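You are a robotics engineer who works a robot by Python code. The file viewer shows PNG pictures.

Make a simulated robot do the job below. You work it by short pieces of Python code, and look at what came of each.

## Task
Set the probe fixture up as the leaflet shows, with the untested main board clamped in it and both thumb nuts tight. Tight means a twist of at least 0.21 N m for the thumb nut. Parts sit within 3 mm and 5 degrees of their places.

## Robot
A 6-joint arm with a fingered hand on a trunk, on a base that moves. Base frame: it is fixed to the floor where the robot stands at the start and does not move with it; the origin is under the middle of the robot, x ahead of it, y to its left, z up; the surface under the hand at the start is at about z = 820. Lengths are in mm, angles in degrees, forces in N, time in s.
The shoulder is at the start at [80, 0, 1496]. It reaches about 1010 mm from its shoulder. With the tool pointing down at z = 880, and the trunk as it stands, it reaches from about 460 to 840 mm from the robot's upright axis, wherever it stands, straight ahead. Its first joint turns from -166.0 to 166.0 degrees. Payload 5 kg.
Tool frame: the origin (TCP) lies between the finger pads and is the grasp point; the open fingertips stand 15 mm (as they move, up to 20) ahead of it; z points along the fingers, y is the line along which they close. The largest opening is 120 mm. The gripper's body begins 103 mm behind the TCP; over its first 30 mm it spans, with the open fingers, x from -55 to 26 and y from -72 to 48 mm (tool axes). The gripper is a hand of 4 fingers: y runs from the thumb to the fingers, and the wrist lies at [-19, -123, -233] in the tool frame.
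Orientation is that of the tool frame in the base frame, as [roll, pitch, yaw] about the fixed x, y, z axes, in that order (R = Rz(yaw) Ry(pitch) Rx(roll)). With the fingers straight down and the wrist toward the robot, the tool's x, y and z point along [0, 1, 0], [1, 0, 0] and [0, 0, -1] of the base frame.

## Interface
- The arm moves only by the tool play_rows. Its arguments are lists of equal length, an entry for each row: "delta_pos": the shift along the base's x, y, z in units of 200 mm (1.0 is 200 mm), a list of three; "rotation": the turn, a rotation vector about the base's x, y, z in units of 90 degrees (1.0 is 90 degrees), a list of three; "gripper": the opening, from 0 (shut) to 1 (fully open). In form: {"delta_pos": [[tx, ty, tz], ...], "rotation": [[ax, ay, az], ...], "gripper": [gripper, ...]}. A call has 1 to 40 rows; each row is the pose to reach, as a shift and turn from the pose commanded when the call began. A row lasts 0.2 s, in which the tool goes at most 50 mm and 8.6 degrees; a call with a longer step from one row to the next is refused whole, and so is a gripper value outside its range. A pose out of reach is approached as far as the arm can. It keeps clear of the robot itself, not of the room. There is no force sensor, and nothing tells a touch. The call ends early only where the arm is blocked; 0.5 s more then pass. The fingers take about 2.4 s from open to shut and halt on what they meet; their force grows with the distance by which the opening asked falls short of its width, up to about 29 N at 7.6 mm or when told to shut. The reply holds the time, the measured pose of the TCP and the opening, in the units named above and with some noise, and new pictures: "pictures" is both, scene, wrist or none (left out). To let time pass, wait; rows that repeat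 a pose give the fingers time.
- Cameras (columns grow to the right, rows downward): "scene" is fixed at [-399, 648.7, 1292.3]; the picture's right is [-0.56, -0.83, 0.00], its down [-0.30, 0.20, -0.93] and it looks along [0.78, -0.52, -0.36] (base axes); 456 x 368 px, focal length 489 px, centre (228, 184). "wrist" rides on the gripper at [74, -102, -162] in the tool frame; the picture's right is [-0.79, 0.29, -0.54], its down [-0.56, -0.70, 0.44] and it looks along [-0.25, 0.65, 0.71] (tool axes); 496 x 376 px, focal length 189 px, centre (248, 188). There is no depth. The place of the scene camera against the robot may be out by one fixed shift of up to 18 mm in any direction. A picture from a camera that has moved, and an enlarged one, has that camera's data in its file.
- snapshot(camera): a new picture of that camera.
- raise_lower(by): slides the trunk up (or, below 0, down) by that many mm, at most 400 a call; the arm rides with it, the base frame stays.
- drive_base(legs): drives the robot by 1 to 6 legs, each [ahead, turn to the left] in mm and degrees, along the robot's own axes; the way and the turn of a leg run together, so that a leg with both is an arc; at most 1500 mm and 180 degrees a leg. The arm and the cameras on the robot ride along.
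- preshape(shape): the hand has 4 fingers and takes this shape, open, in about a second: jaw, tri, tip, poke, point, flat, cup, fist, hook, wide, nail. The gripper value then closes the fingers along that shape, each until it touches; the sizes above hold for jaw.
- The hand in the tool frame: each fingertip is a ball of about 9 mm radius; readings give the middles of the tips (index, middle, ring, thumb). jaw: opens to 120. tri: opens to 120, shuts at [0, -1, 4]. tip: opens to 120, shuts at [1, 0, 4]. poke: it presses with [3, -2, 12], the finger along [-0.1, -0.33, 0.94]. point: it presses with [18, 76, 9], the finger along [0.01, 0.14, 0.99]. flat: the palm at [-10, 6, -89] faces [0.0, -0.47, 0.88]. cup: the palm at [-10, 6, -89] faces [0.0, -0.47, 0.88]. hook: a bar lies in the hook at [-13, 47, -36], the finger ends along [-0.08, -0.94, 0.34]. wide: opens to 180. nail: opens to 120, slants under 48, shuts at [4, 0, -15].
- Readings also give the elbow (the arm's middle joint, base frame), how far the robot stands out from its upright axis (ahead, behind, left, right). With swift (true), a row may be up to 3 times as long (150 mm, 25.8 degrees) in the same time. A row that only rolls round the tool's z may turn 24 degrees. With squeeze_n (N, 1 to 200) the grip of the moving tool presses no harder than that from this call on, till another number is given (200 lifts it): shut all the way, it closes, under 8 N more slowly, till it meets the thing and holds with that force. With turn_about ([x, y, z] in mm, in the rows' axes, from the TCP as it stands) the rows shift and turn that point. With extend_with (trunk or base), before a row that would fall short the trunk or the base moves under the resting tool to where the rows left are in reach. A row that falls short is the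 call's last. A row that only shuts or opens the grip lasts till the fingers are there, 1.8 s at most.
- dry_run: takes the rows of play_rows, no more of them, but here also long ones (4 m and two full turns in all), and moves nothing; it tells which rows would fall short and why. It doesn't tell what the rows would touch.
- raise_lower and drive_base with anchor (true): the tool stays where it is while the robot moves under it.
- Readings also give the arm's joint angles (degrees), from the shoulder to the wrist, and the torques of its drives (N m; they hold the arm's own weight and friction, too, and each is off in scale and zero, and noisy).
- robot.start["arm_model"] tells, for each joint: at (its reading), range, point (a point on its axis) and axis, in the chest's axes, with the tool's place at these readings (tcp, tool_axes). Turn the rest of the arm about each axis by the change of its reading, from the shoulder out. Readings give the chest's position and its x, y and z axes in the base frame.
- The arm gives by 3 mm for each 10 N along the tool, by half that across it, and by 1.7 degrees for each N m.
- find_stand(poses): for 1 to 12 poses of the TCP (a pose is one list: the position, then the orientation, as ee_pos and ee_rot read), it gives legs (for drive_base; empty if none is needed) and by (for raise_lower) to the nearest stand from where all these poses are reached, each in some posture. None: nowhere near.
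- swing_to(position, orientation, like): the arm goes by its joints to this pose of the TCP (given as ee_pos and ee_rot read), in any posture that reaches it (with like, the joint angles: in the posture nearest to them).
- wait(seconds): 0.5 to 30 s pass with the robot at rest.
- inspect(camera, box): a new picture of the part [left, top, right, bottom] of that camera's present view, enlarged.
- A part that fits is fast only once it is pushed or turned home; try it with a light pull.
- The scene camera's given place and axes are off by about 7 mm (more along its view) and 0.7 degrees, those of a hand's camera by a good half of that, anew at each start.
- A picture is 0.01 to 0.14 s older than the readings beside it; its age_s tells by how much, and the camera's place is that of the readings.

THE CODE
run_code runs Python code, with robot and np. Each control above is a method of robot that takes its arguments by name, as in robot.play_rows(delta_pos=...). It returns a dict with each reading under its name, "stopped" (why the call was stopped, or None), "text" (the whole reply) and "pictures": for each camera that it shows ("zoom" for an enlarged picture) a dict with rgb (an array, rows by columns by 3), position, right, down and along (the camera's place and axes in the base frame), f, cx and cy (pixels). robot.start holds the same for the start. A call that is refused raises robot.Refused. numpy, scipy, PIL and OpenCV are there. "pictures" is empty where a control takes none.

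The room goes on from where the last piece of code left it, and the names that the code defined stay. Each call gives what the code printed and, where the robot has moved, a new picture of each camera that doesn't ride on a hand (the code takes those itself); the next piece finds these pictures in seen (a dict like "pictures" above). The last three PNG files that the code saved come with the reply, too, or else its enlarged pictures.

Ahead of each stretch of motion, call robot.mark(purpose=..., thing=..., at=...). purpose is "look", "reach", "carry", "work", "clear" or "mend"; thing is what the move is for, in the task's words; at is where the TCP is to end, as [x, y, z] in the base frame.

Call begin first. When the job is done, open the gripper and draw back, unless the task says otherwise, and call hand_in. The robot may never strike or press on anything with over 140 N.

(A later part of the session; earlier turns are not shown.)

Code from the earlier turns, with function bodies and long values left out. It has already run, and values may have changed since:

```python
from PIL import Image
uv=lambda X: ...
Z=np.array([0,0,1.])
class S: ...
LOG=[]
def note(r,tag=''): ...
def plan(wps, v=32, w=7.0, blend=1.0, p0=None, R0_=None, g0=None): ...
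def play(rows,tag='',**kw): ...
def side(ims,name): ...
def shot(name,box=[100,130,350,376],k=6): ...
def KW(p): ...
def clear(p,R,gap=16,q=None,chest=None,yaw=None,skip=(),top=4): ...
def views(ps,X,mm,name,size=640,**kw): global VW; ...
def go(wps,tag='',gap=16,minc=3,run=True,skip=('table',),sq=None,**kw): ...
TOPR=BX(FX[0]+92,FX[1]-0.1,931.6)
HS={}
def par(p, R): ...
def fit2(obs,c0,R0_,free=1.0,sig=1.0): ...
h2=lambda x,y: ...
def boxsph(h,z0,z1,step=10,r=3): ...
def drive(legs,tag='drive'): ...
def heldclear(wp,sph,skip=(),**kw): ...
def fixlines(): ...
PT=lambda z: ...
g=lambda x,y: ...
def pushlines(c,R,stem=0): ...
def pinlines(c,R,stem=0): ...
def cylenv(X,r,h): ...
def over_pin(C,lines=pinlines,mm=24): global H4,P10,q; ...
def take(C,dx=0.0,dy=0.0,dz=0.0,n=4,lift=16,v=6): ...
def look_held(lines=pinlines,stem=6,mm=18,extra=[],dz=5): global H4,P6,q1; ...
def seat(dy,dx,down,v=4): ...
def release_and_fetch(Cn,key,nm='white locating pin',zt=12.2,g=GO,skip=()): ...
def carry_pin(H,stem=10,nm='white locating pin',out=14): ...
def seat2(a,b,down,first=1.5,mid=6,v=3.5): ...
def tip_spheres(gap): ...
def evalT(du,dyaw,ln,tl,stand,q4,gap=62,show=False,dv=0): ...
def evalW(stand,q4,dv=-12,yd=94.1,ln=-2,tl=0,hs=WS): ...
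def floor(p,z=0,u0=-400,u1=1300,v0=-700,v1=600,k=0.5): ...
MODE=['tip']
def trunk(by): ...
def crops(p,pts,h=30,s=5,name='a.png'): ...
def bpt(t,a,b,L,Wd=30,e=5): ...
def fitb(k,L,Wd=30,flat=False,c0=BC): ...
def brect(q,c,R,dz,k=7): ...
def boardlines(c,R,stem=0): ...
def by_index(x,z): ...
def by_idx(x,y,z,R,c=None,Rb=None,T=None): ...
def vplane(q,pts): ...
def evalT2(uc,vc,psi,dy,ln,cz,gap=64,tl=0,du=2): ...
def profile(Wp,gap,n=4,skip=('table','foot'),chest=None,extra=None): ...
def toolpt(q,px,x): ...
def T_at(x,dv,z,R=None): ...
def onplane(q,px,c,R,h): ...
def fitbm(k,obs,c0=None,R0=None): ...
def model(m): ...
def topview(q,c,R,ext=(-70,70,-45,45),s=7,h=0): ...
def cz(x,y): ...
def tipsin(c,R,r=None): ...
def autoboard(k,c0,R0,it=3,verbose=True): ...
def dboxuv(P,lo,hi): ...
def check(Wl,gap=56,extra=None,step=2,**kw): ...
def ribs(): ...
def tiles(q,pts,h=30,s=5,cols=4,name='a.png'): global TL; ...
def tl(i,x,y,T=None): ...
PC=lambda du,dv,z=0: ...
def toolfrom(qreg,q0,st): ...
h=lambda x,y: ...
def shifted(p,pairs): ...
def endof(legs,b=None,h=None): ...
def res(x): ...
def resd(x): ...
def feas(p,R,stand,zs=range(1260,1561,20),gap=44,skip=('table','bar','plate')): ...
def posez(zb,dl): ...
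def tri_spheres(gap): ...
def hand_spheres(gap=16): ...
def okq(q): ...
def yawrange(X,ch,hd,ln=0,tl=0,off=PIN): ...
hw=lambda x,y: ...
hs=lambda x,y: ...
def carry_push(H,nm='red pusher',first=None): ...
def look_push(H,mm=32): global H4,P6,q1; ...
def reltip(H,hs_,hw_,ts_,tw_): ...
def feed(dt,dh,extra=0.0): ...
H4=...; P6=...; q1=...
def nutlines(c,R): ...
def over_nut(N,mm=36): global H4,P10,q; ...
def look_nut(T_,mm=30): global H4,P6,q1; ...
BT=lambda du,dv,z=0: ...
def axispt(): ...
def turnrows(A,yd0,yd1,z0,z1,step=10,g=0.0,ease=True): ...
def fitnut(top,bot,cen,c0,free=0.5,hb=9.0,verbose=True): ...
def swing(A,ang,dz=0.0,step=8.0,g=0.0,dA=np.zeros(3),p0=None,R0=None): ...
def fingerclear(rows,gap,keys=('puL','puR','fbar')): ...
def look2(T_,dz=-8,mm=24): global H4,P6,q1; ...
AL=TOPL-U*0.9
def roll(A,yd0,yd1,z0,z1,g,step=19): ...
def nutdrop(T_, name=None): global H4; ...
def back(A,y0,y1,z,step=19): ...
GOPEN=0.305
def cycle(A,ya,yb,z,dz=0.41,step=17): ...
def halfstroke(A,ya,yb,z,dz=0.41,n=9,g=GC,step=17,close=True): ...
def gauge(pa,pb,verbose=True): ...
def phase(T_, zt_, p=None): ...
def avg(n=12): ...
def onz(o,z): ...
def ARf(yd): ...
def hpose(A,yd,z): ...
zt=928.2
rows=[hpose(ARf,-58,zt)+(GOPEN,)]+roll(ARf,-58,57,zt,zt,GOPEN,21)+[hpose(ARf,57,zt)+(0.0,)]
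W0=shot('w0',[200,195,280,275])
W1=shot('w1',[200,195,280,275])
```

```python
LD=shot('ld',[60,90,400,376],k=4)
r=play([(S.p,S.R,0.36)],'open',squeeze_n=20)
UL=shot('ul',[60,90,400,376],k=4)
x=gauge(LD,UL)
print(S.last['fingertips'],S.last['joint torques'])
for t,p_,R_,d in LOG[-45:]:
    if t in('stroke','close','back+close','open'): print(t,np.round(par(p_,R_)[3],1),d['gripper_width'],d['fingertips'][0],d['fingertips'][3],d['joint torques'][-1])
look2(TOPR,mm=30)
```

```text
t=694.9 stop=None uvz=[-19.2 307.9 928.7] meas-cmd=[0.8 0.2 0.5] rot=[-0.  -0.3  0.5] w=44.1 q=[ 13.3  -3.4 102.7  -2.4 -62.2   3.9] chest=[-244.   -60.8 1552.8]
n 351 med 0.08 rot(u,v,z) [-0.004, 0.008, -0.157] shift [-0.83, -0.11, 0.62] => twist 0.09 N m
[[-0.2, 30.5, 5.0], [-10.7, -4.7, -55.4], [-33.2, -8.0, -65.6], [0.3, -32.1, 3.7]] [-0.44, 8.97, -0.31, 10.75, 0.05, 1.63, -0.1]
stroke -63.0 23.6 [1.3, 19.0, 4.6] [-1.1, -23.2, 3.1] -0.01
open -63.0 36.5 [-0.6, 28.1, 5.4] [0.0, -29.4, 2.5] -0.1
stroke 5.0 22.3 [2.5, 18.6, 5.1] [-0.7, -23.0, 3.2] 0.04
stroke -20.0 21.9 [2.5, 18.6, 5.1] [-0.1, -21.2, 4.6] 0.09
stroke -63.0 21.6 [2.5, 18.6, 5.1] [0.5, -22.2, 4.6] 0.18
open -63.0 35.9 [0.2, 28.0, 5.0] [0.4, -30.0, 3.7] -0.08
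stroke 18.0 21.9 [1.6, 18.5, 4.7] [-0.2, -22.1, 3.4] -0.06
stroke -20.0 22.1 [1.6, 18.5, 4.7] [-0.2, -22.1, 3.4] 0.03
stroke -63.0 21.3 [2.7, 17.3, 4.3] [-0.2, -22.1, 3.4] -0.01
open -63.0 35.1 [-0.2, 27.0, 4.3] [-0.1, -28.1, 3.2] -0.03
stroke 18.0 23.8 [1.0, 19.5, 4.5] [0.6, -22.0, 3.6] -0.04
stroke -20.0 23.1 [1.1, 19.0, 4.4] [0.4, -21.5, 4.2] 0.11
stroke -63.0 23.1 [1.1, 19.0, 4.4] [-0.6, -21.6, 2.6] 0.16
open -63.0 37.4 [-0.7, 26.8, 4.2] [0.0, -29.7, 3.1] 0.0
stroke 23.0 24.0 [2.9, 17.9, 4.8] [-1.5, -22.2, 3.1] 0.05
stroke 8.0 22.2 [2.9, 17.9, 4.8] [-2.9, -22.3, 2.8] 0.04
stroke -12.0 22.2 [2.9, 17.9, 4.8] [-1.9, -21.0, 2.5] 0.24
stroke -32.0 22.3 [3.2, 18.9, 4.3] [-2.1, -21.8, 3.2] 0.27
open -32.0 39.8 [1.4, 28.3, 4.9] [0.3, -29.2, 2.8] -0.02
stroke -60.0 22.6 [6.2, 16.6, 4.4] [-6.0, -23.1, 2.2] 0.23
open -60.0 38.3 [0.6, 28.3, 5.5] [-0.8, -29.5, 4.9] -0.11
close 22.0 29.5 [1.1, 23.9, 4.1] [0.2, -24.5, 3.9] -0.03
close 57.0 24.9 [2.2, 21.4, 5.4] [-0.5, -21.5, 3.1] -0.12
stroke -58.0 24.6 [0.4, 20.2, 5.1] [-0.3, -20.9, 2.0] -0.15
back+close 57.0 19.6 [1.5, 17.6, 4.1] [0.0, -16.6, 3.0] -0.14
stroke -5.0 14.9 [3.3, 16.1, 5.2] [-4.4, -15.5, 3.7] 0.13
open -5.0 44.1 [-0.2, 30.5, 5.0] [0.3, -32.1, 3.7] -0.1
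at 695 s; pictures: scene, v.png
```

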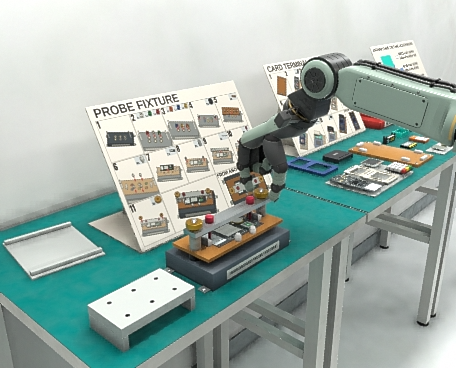

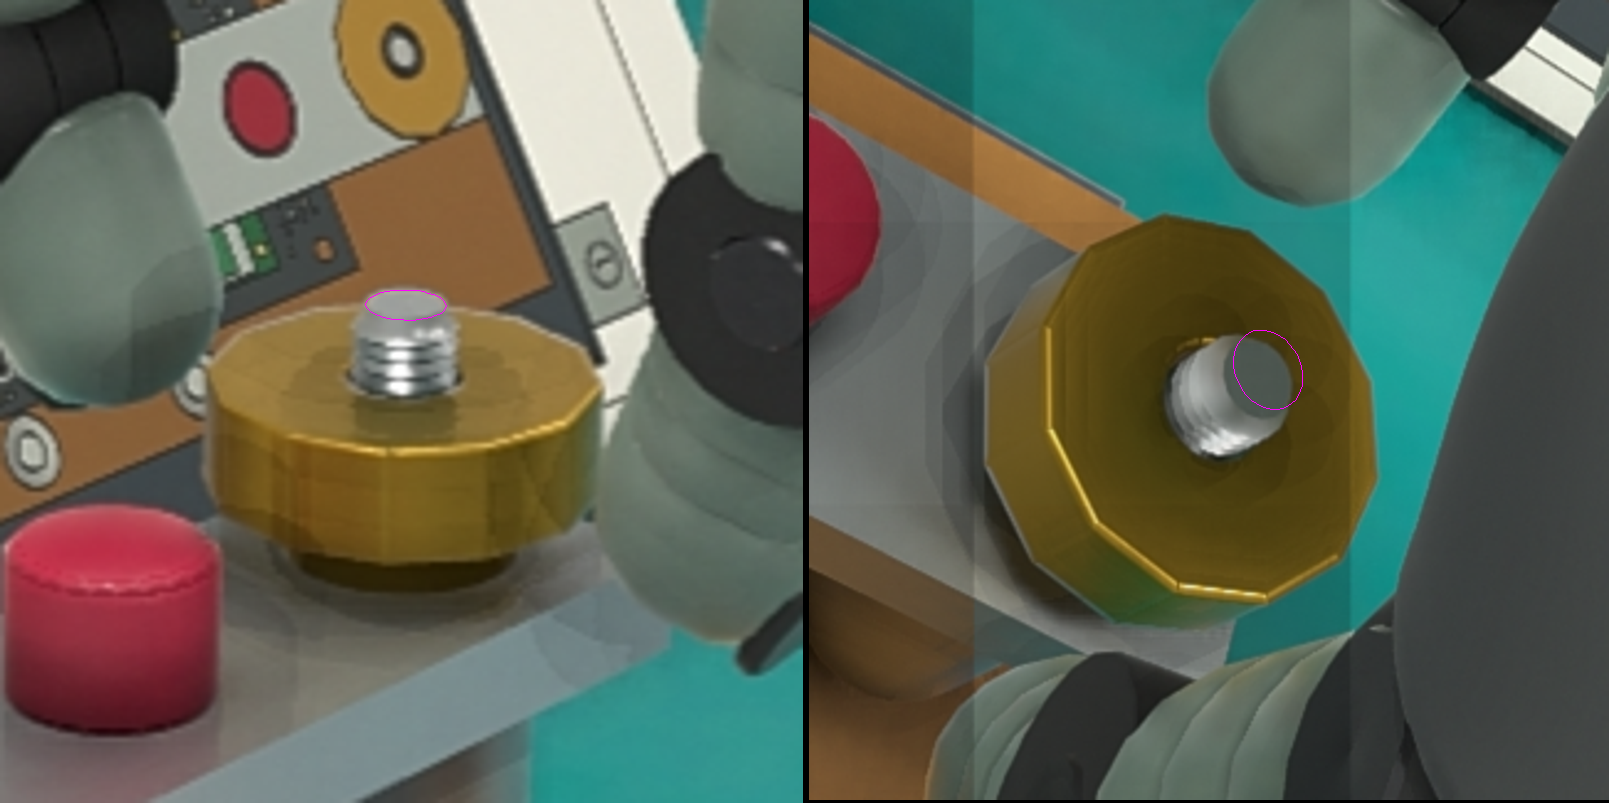

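```python
MODE[0]='tri'; HS.clear()
NAX=np.array([0.0,0.8])
ALf=lambda yd: AL
for nm,A in(('R',ARf),('L',ALf)):
    for y in range(-70,75,10): print(nm,y,clear(*hpose(A,y,927.6),30,top=2),clear(*hpose(A,y,927.6),40,top=2))
MODE[0]='tip'; HS.clear()
```

```text
R -70 [('puR', -4.5), ('fbar', 0.7)] [('puR', -6.2), ('fbar', 0.7)]
R -60 [('puR', -0.6), ('fbar', 0.8)] [('puR', -1.2), ('fbar', 1.6)]
R -50 [('fbar', 1.2), ('puR', 3.5)] [('fbar', 1.7), ('puR', 3.9)]
R -40 [('fbar', 1.2), ('postR', 4.5)] [('fbar', 2.1), ('puR', 8.8)]
R -30 [('fbar', 1.5), ('postR', 4.9)] [('fbar', 3.2), ('postR', 9.8)]
R -20 [('fbar', 1.7), ('postR', 5.2)] [('fbar', 2.8), ('postR', 10.2)]
R -10 [('fbar', 1.4), ('postR', 5.6)] [('fbar', 3.3), ('postR', 10.5)]
R 0 [('fbar', 2.0), ('postR', 5.9)] [('fbar', 4.7), ('postR', 10.8)]
R 10 [('fbar', 1.4), ('postR', 6.2)] [('fbar', 3.2), ('postR', 11.1)]
R 20 [('fbar', 1.2), ('puR', 4.7)] [('fbar', 1.8), ('puR', 6.9)]
R 30 [('puR', 1.0), ('fbar', 1.2)] [('fbar', 1.2), ('puR', 2.2)]
R 40 [('puR', -2.3), ('fbar', 1.2)] [('puR', -2.5), ('fbar', 1.2)]
R 50 [('puR', -4.5), ('fbar', 1.2)] [('puR', -6.7), ('fbar', 1.2)]
R 60 [('puR', -5.0), ('fbar', 1.2)] [('puR', -9.3), ('fbar', 1.2)]
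R 70 [('puR', -4.4), ('fbar', 1.2)] [('puR', -8.5), ('fbar', 1.2)]
L -70 [('nutL', -4.5), ('puL', -4.4)] [('puL', -7.6), ('nutL', 0.5)]
L -60 [('nutL', -4.4), ('puL', -4.4)] [('puL', -7.6), ('nutL', 0.5)]
L -50 [('nutL', -4.3), ('puL', -3.0)] [('puL', -4.7), ('nutL', 0.6)]
L -40 [('nutL', -4.2), ('puL', -0.2)] [('puL', -0.4), ('nutL', 0.8)]
L -30 [('nutL', -4.1), ('fbar', 1.2)] [('nutL', 0.9), ('fbar', 1.3)]
L -20 [('nutL', -3.9), ('fbar', 1.2)] [('nutL', 1.1), ('fbar', 2.3)]
L -10 [('nutL', -3.7), ('fbar', 1.6)] [('nutL', 1.2), ('fbar', 3.9)]
L 0 [('nutL', -3.6), ('fbar', 2.5)] [('nutL', 1.4), ('fbar', 5.6)]
L 10 [('nutL', -3.4), ('fbar', 2.0)] [('nutL', 1.5), ('fbar', 4.5)]
L 20 [('nutL', -3.3), ('fbar', 1.8)] [('nutL', 1.7), ('fbar', 4.1)]
L 30 [('nutL', -3.2), ('fbar', 1.3)] [('nutL', 1.8), ('fbar', 3.0)]
L 40 [('nutL', -3.0), ('fbar', 1.4)] [('nutL', 1.9), ('fbar', 3.0)]
L 50 [('nutL', -3.0), ('fbar', 2.1)] [('nutL', 2.0), ('fbar', 2.9)]
L 60 [('nutL', -2.9), ('fbar', 0.8)] [('puL', 1.5), ('fbar', 1.8)]
L 70 [('nutL', -2.8), ('puL', -0.8)] [('puL', -3.3), ('fbar', 0.7)]
at 695 s; pictures: none, as the robot has not moved
```

```python
ZT=927.8
pu,Ru=hpose(ARf,8,958)
robot.mark(purpose='reach',thing='right thumb nut',at=hpose(ARf,24,ZT)[0].tolist())
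r=go([(S.p+Z*12,None,0.5,10),(pu,Ru,0.85,14)],'rise',gap=44,minc=1)
r=robot.preshape(shape='tri'); MODE[0]='tri'; HS.clear(); S.g=1.0; note(r,'tri')
wp=[hpose(ARf,20,946)+(0.48,),hpose(ARf,24,ZT)+(0.37,7)]
rows=plan(wp); print([ (round(p[2]),round(g*120),clear(p,R,g*120,top=1)) for p,R,g in rows])
```

```text
rise n 9 clear [('fbar', (7.6, 0)), ('postR', (13.6, 0)), ('slR', (17.0, 0)), ('puR', (26.1, 0))] | q [ 13.2  -3.3 102.7  -2.7 -68.2 -13.8] [ 17.4  -2.1 106.4   8.5 -62.5   4.5] | every row is in reach
t=697.2 stop=None uvz=[-20.5 307.3 957.8] meas-cmd=[ 0.1  0.6 -0.2] rot=[ 0.2 -0.2  0.3] w=94.1 q=[ 17.7  -2.1 106.3   9.  -68.1 -14.4] chest=[-244.1  -60.8 1552.8]
t=698.2 stop=None uvz=[-20.5 307.3 957.6] meas-cmd=[ 0.1  0.6 -0.4] rot=[ 0.2 -0.2  0.3] w=117.3 q=[ 17.6  -2.1 106.3   9.  -68.1 -14.4] chest=[-243.9  -60.9 1552.8]
[(958, 119, [('fbar', 52.7)]), (957, 115, [('fbar', 50.1)]), (955, 105, [('puR', 44.6)]), (953, 95, [('puR', 38.8)]), (951, 85, [('puR', 33.0)]), (949, 76, [('puR', 27.5)]), (947, 66, [('puR', 22.1)]), (944, 57, [('puR', 16.7)]), (938, 52, [('puR', 11.3)]), (931, 47, [('fbar', 6.2)]), (928, 45, [('fbar', 2.7)]), (928, 44, [('fbar', 2.2)])]
at 698 s; pictures: scene
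```

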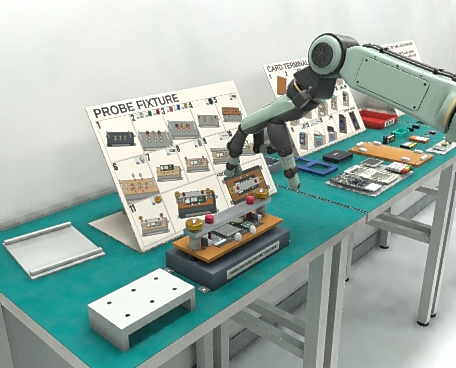

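```python
r=go(wp,'down',gap=44,minc=1)
r=play([hpose(ARf,24,ZT)+(0.0,)],'close',squeeze_n=24)
print(r['fingertips'],r['joint torques'][-1])
look2(TOPR,mm=34); W0=P6
```

```text
down n 12 clear [('fbar', (2.2, 11)), ('puR', (6.1, 11)), ('postR', (13.6, 11)), ('slR', (16.4, 11))] | q [ 17.4  -2.1  98.9   8.6 -69.4 -36.2] [ 22.    0.1 106.4  21.1 -68.2 -13.9] | every row is in reach
t=701.1 stop=None uvz=[-20.9 307.  929.1] meas-cmd=[-0.8  0.1  1.3] rot=[-0.  -0.3  0.2] w=44.6 q=[ 22.1   0.1  99.1  21.3 -68.4 -36.6] chest=[-244.   -60.9 1552.8]
t=703.2 stop=None uvz=[-21.2 307.5 928.9] meas-cmd=[-1.   0.6  1.1] rot=[-0.  -0.3  0.2] w=22.3 q=[ 22.1   0.1  99.   21.3 -68.4 -36.5] chest=[-243.7  -60.6 1552.8]
[[11.0, 18.0, 5.2], [-11.2, 19.7, 3.7], [-33.3, -7.5, -73.3], [-0.1, -20.5, 3.8]] -0.07
at 703 s; pictures: scene, v.png
```

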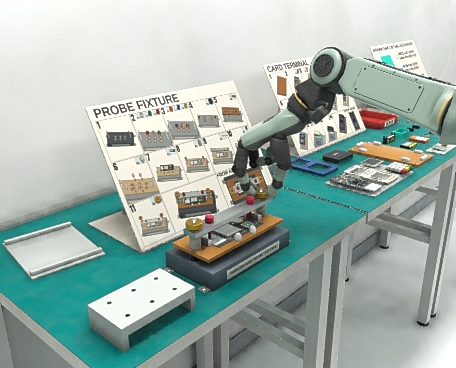

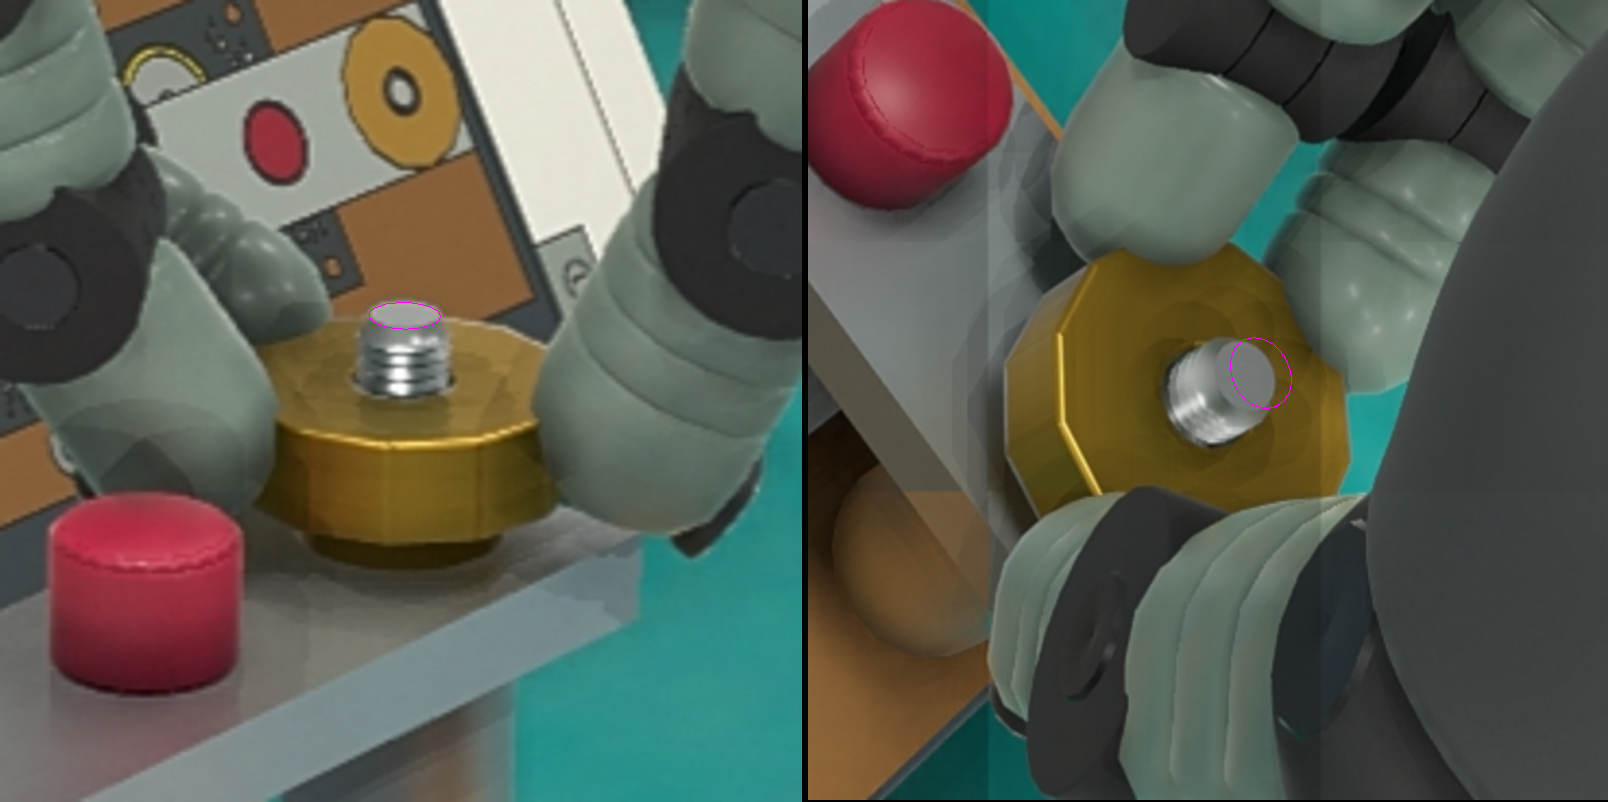

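```python
robot.mark(purpose='work',thing='right thumb nut',at=hpose(ARf,-11,ZT)[0].tolist())
r=halfstroke(ARf,24,-11,ZT,dz=0.3,n=24,g=0.0,close=False,step=8)
print(r['fingertips'],r['joint torques'][-1])
look2(TOPR,mm=34); W1=P6
```

```text
t=704.8 stop=None uvz=[-22.1 307.8 927.7] meas-cmd=[-0.8  1.1  0.2] rot=[-0.1 -0.1  0.6] w=19.4 q=[ 10.9  -3.5 102.8  -8.1 -63.1  13.1] chest=[-243.9  -60.7 1552.8]
[[12.9, 16.2, 3.9], [-11.4, 19.1, 4.3], [-33.2, -4.9, -78.2], [-2.8, -19.3, 1.9]] 0.0
at 705 s; pictures: scene, v.png
```

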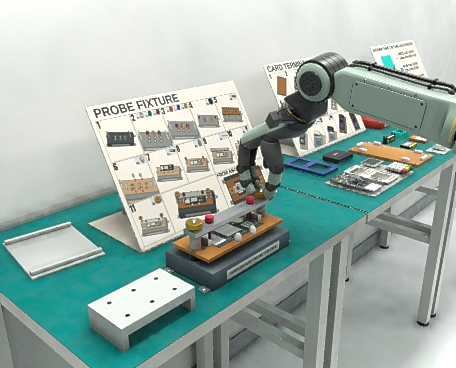

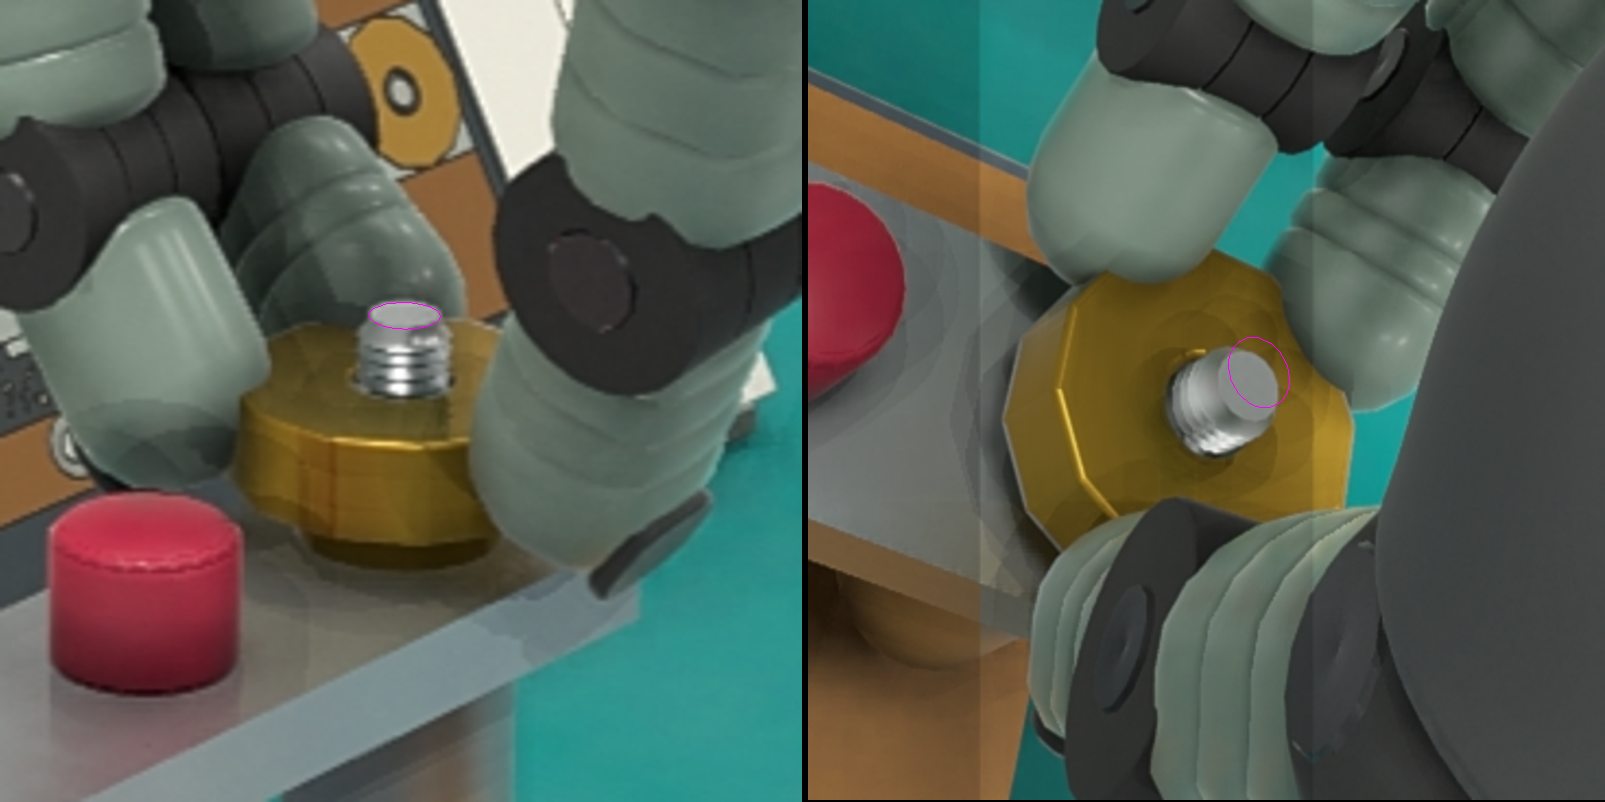

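```python
ZT=927.5
r=halfstroke(ARf,-11,-36,ZT,dz=0.2,n=27,g=0.0,close=False,step=7)
print(r['fingertips'],r['joint torques'][-1])
look2(TOPR,mm=34); W2=P6
```

```text
t=706.1 stop=None uvz=[-22.7 307.8 928. ] meas-cmd=[-0.8  1.   0.7] rot=[-0.1 -0.4  0.6] w=19.5 q=[  2.8  -1.1 100.2 -26.7 -72.5  46.9] chest=[-243.6  -60.5 1552.8]
[[12.9, 15.9, 3.5], [-11.4, 19.1, 4.3], [-33.2, -4.9, -78.2], [-2.4, -18.8, 2.2]] -0.01
at 706 s; pictures: scene, v.png
```

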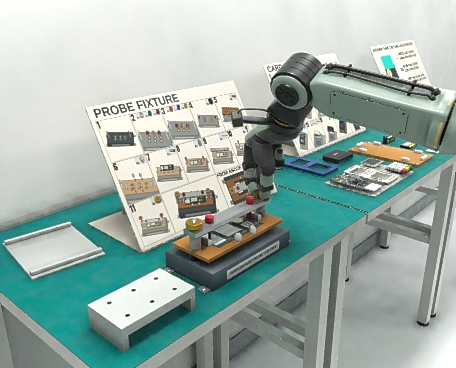

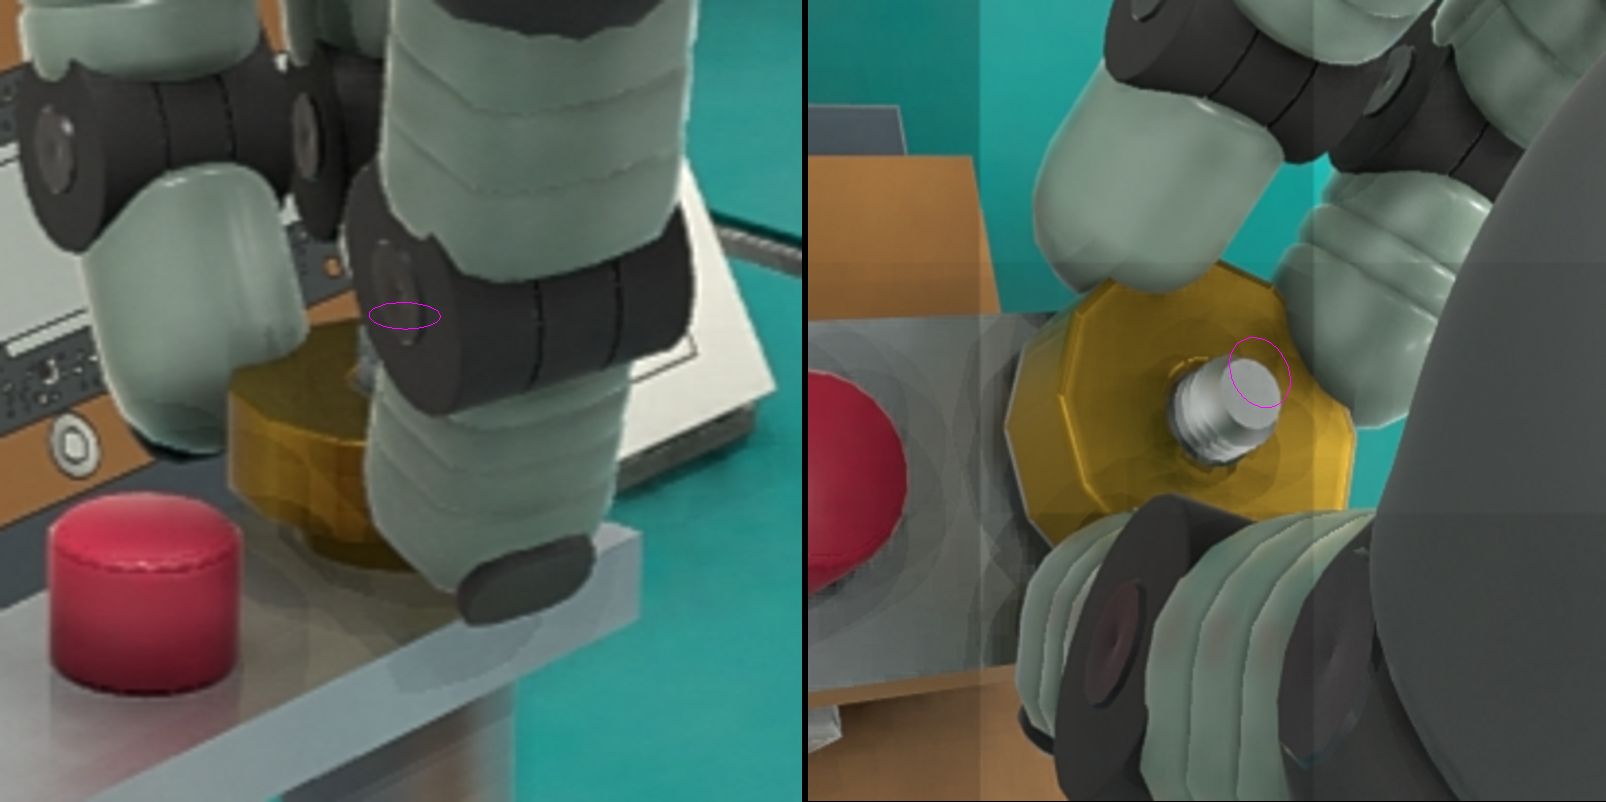

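```python
ZT=927.3
r=halfstroke(ARf,-36,-56,ZT,dz=0.0,n=27,g=0.0,close=False,step=7)
print(r['fingertips'],r['joint torques'][-1])
W3=shot('w',[170,170,310,320]); LD=shot('ld',[60,90,400,376],k=4)
r=play([(S.p,S.R,0.325)],'open',squeeze_n=27)
UL=shot('ul',[60,90,400,376],k=4); W4=shot('w',[170,170,310,320])
x=gauge(LD,UL); print(r['fingertips'],r['joint torques'][-1])
views([KW(W3),KW(W4)],TOPR-Z*8,34,'v.png',size=800)
```

```text
t=707.2 stop=None uvz=[-21.4 308.3 927.6] meas-cmd=[1.  1.3 0.3] rot=[-0.3 -0.2  0.4] w=19.1 q=[ -1.5   3.6  94.8 -34.8 -84.5  68.4] chest=[-243.7  -60.4 1552.7]
[[12.9, 15.9, 3.5], [-11.4, 19.1, 4.3], [-33.2, -4.9, -78.2], [-2.1, -18.9, 3.6]] 0.01
t=708.9 stop=None uvz=[-21.9 306.4 927.5] meas-cmd=[ 0.6 -0.5  0.2] rot=[-0.3 -0.2  0.1] w=41.8 q=[ -1.6   3.7  94.7 -34.9 -84.8  68.7] chest=[-244.   -60.9 1552.8]
n 288 med 0.04 rot(u,v,z) [-0.232, -0.037, -0.43] shift [0.14, -1.52, -0.73] => twist 0.25 N m
[[10.7, 28.3, 4.0], [-11.0, 29.5, 3.9], [-33.2, -8.2, -66.3], [-1.2, -30.0, 2.9]] 0.05
at 709 s; pictures: scene, v.png
```

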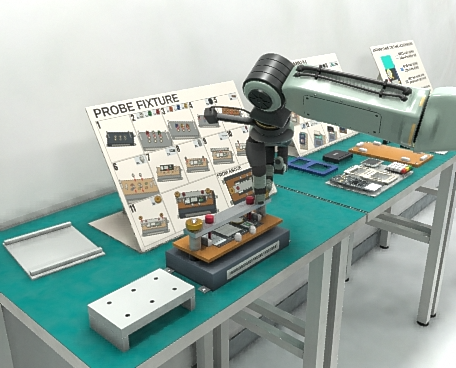

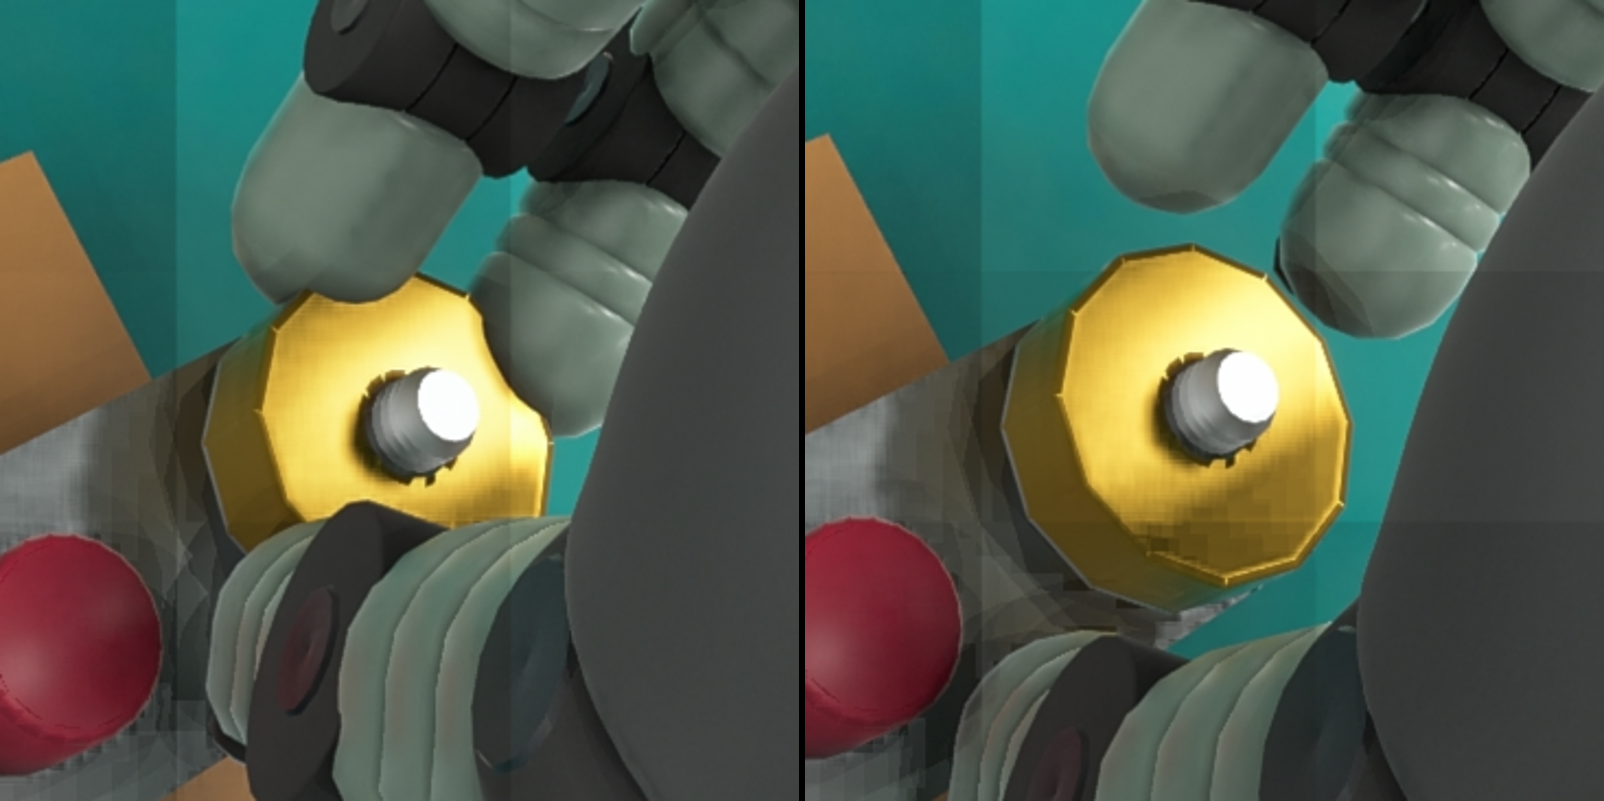

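```python
ZT=927.5
rows=roll(ARf,-56,24,927.3,ZT,0.325,19)+[hpose(ARf,24,ZT)+(0.0,)]
r=play(rows,'back+close',squeeze_n=27); print(r['fingertips'],r['joint torques'][-1])
look2(TOPR,mm=34); A0=(H4,P6); I0=Image.open('v.png').copy()
r=halfstroke(ARf,24,-6,ZT,dz=0.0,n=27,g=0.0,close=False,step=8)
print(r['fingertips'],r['joint torques'][-1])
look2(TOPR,mm=34); I0.save('v0.png')
```

```text
t=712.4 stop=None uvz=[-19.5 308.  927.2] meas-cmd=[ 0.7  1.1 -0.3] rot=[-0.1 -0.3  0.5] w=22.0 q=[ 22.    0.1  98.9  21.3 -68.2 -36.9] chest=[-243.5  -60.7 1552.7]
[[11.8, 17.4, 3.8], [-12.4, 17.2, 4.0], [-32.9, -7.5, -69.4], [0.4, -20.7, 1.6]] -0.08
t=713.8 stop=None uvz=[-22.3 307.  928.4] meas-cmd=[-1.2  0.3  0.9] rot=[ 0.2 -0.4  0.8] w=18.3 q=[ 12.9  -3.5 102.7  -3.  -62.    5.2] chest=[-245.   -60.  1552.2]
[[12.5, 15.2, 3.9], [-10.1, 18.5, 4.3], [-32.5, -4.8, -77.7], [-5.4, -21.0, 1.6]] 0.05
at 714 s; pictures: scene, v.png, v0.png
```

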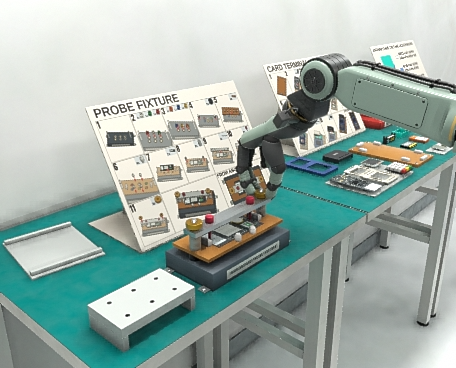

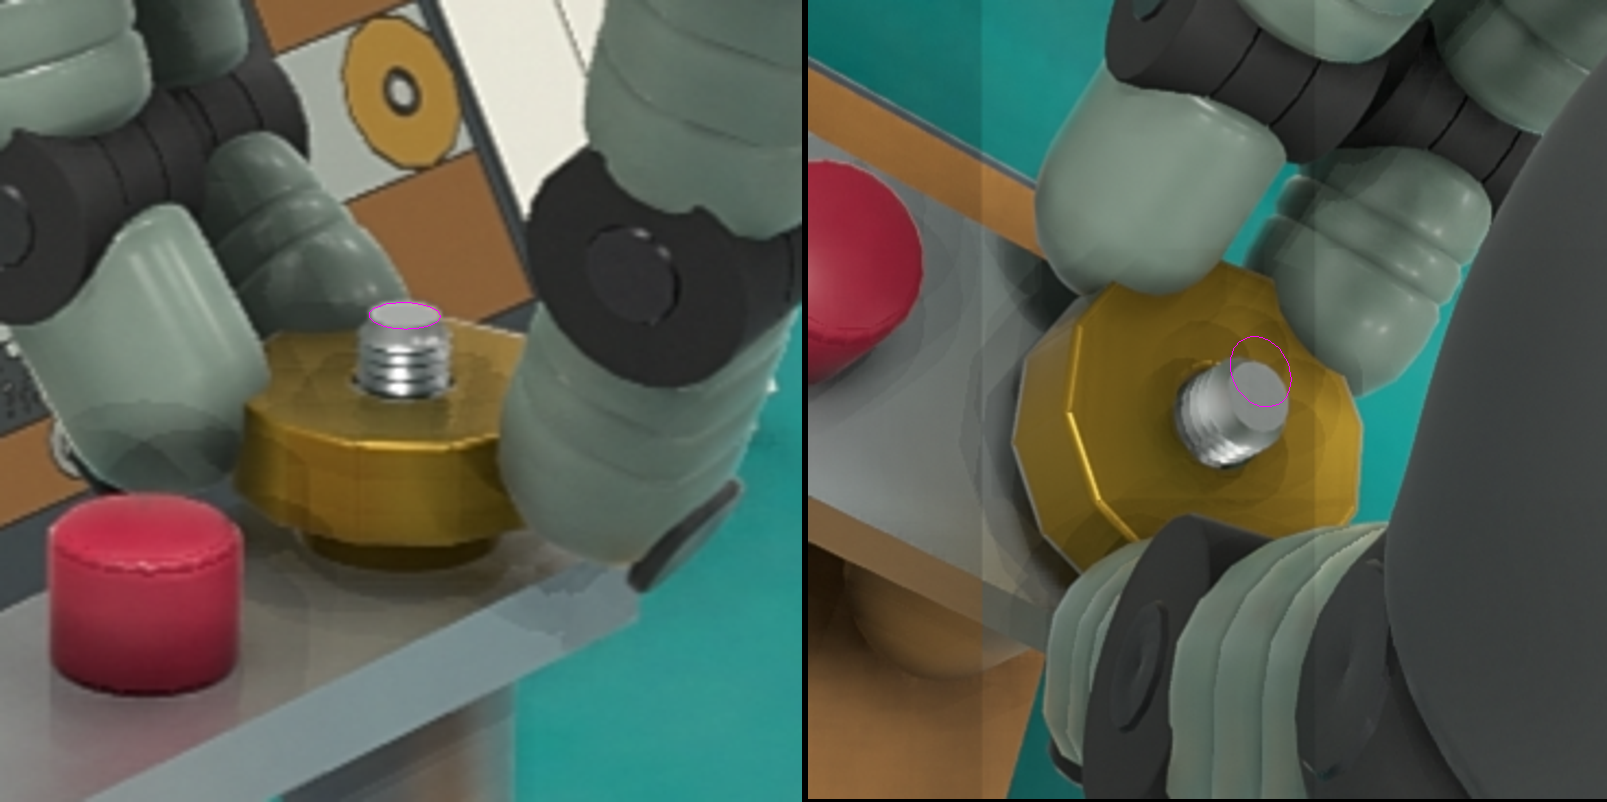

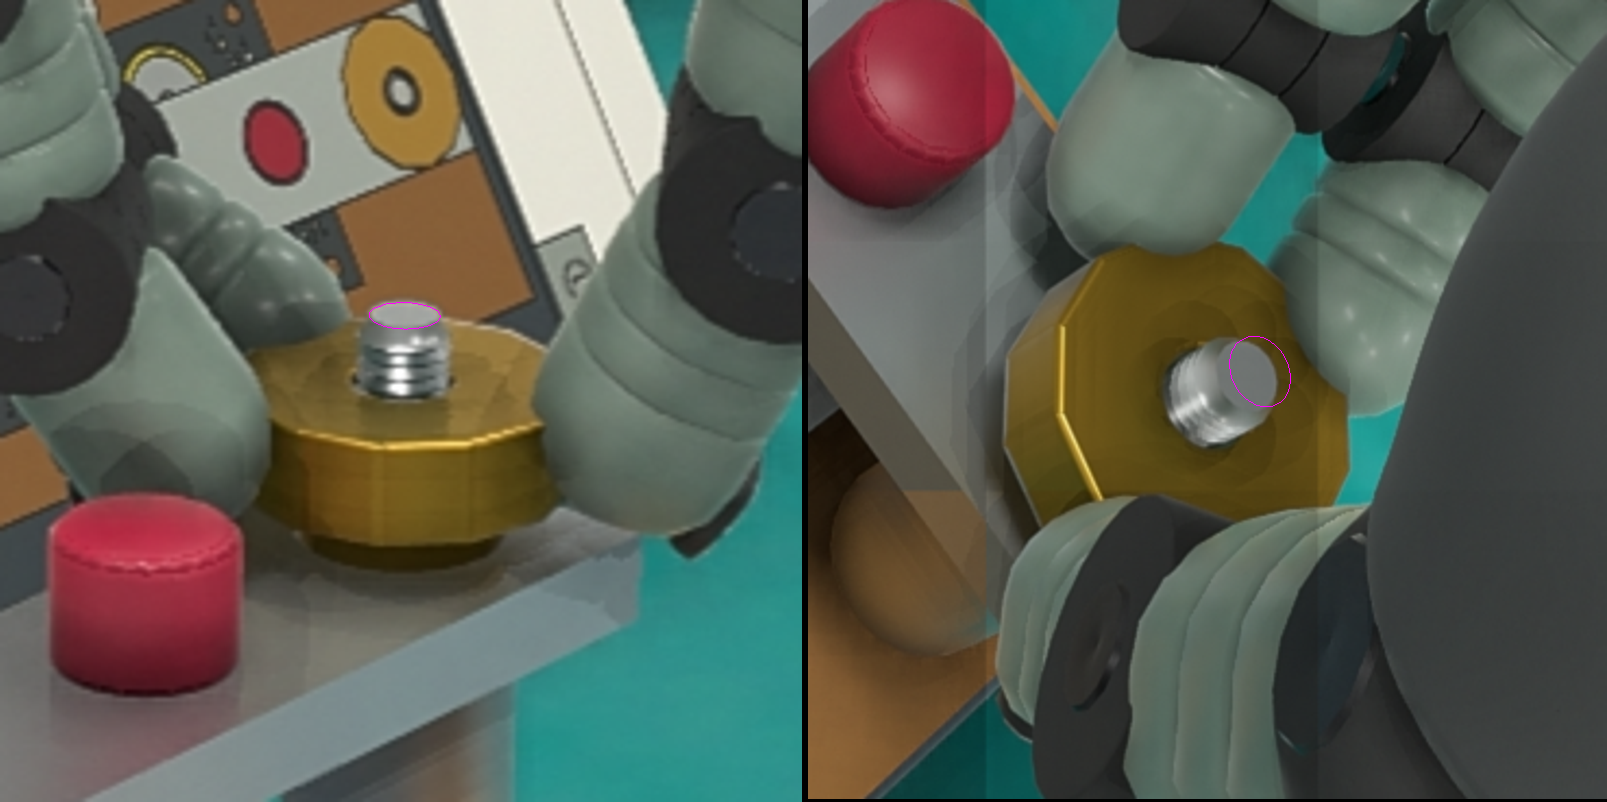

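```python
r=halfstroke(ARf,-6,-28,ZT,dz=0.0,n=27,g=0.0,close=False,step=6)
print(r['fingertips'],r['joint torques'][-1])
look2(TOPR,mm=34); LD=shot('ld',[60,90,400,376],k=4)
```

```text
t=715.1 stop=None uvz=[-24.1 309.6 928.8] meas-cmd=[-2.4  2.8  1.3] rot=[-0.2 -0.3  0.8] w=18.3 q=[  5.2  -2.1 101.4 -21.4 -68.4  36.5] chest=[-243.6  -60.2 1552.6]
[[10.3, 14.0, 3.4], [-11.4, 19.9, 5.0], [-32.5, -4.8, -77.7], [-0.2, -19.5, 2.4]] -0.02
at 715 s; pictures: scene, v.png
```

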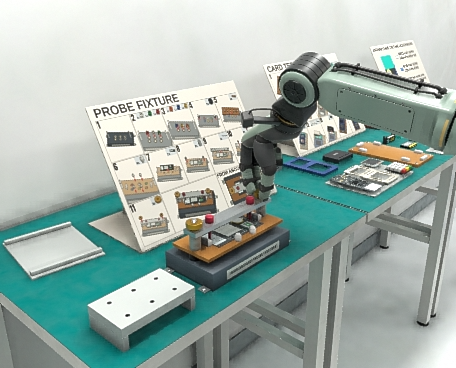

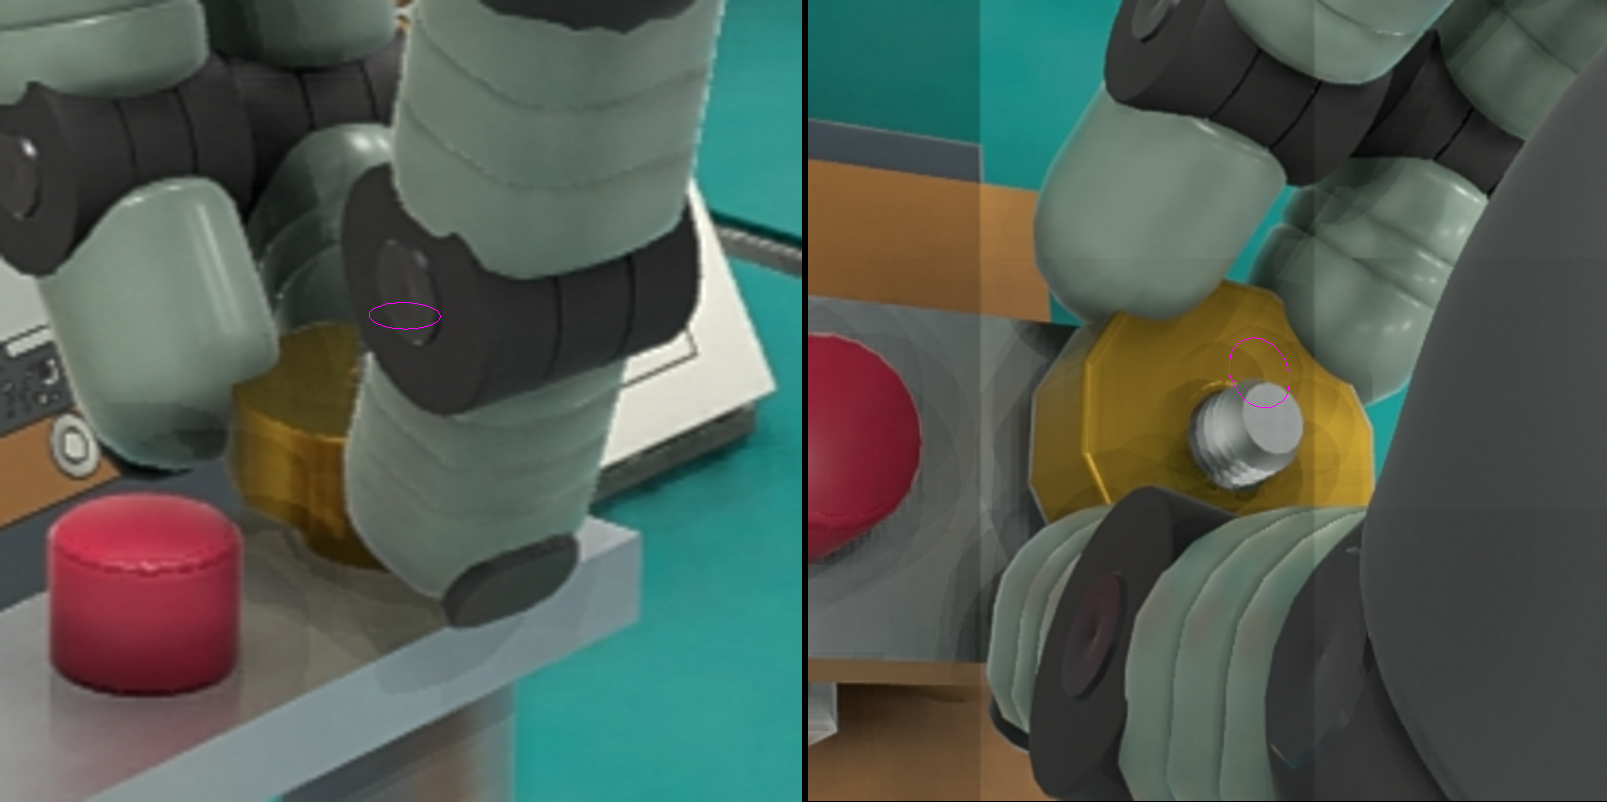

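```python
Wl=P6
r=play([(S.p,S.R,0.34)],'open',squeeze_n=27)
UL=shot('ul',[60,90,400,376],k=4); x=gauge(LD,UL); print(r['fingertips'],r['joint torques'][-1])
look2(TOPR,mm=34)
def corr(x,post_l):
    F=-x[3:]/0.15; rr=post_l-S.p; T=-x[2]/1.7
    print('side force',uv(F)[:2],'post from TCP',uv(rr)[:2],'twist about the post %.2f'%(T-np.cross(rr,F)[2]/1000))
views([KW(Wl),q1],TOPR-Z*8,34,'v2.png',size=800)
```

```text
t=716.8 stop=None uvz=[-21.1 307.6 928.5] meas-cmd=[0.6 0.8 1. ] rot=[-0.1 -0.2  0.2] w=41.7 q=[  5.2  -2.2 101.5 -21.8 -68.8  37.1] chest=[-242.9  -61.3 1553.3]
n 294 med 0.06 rot(u,v,z) [-0.136, -0.053, -0.74] shift [2.76, -2.39, 0.21] => twist 0.44 N m
[[10.7, 29.6, 5.5], [-11.4, 29.9, 5.1], [-33.0, -9.4, -65.6], [0.3, -31.3, 3.6]] -0.01
at 717 s; pictures: scene, v.png, v2.png
```

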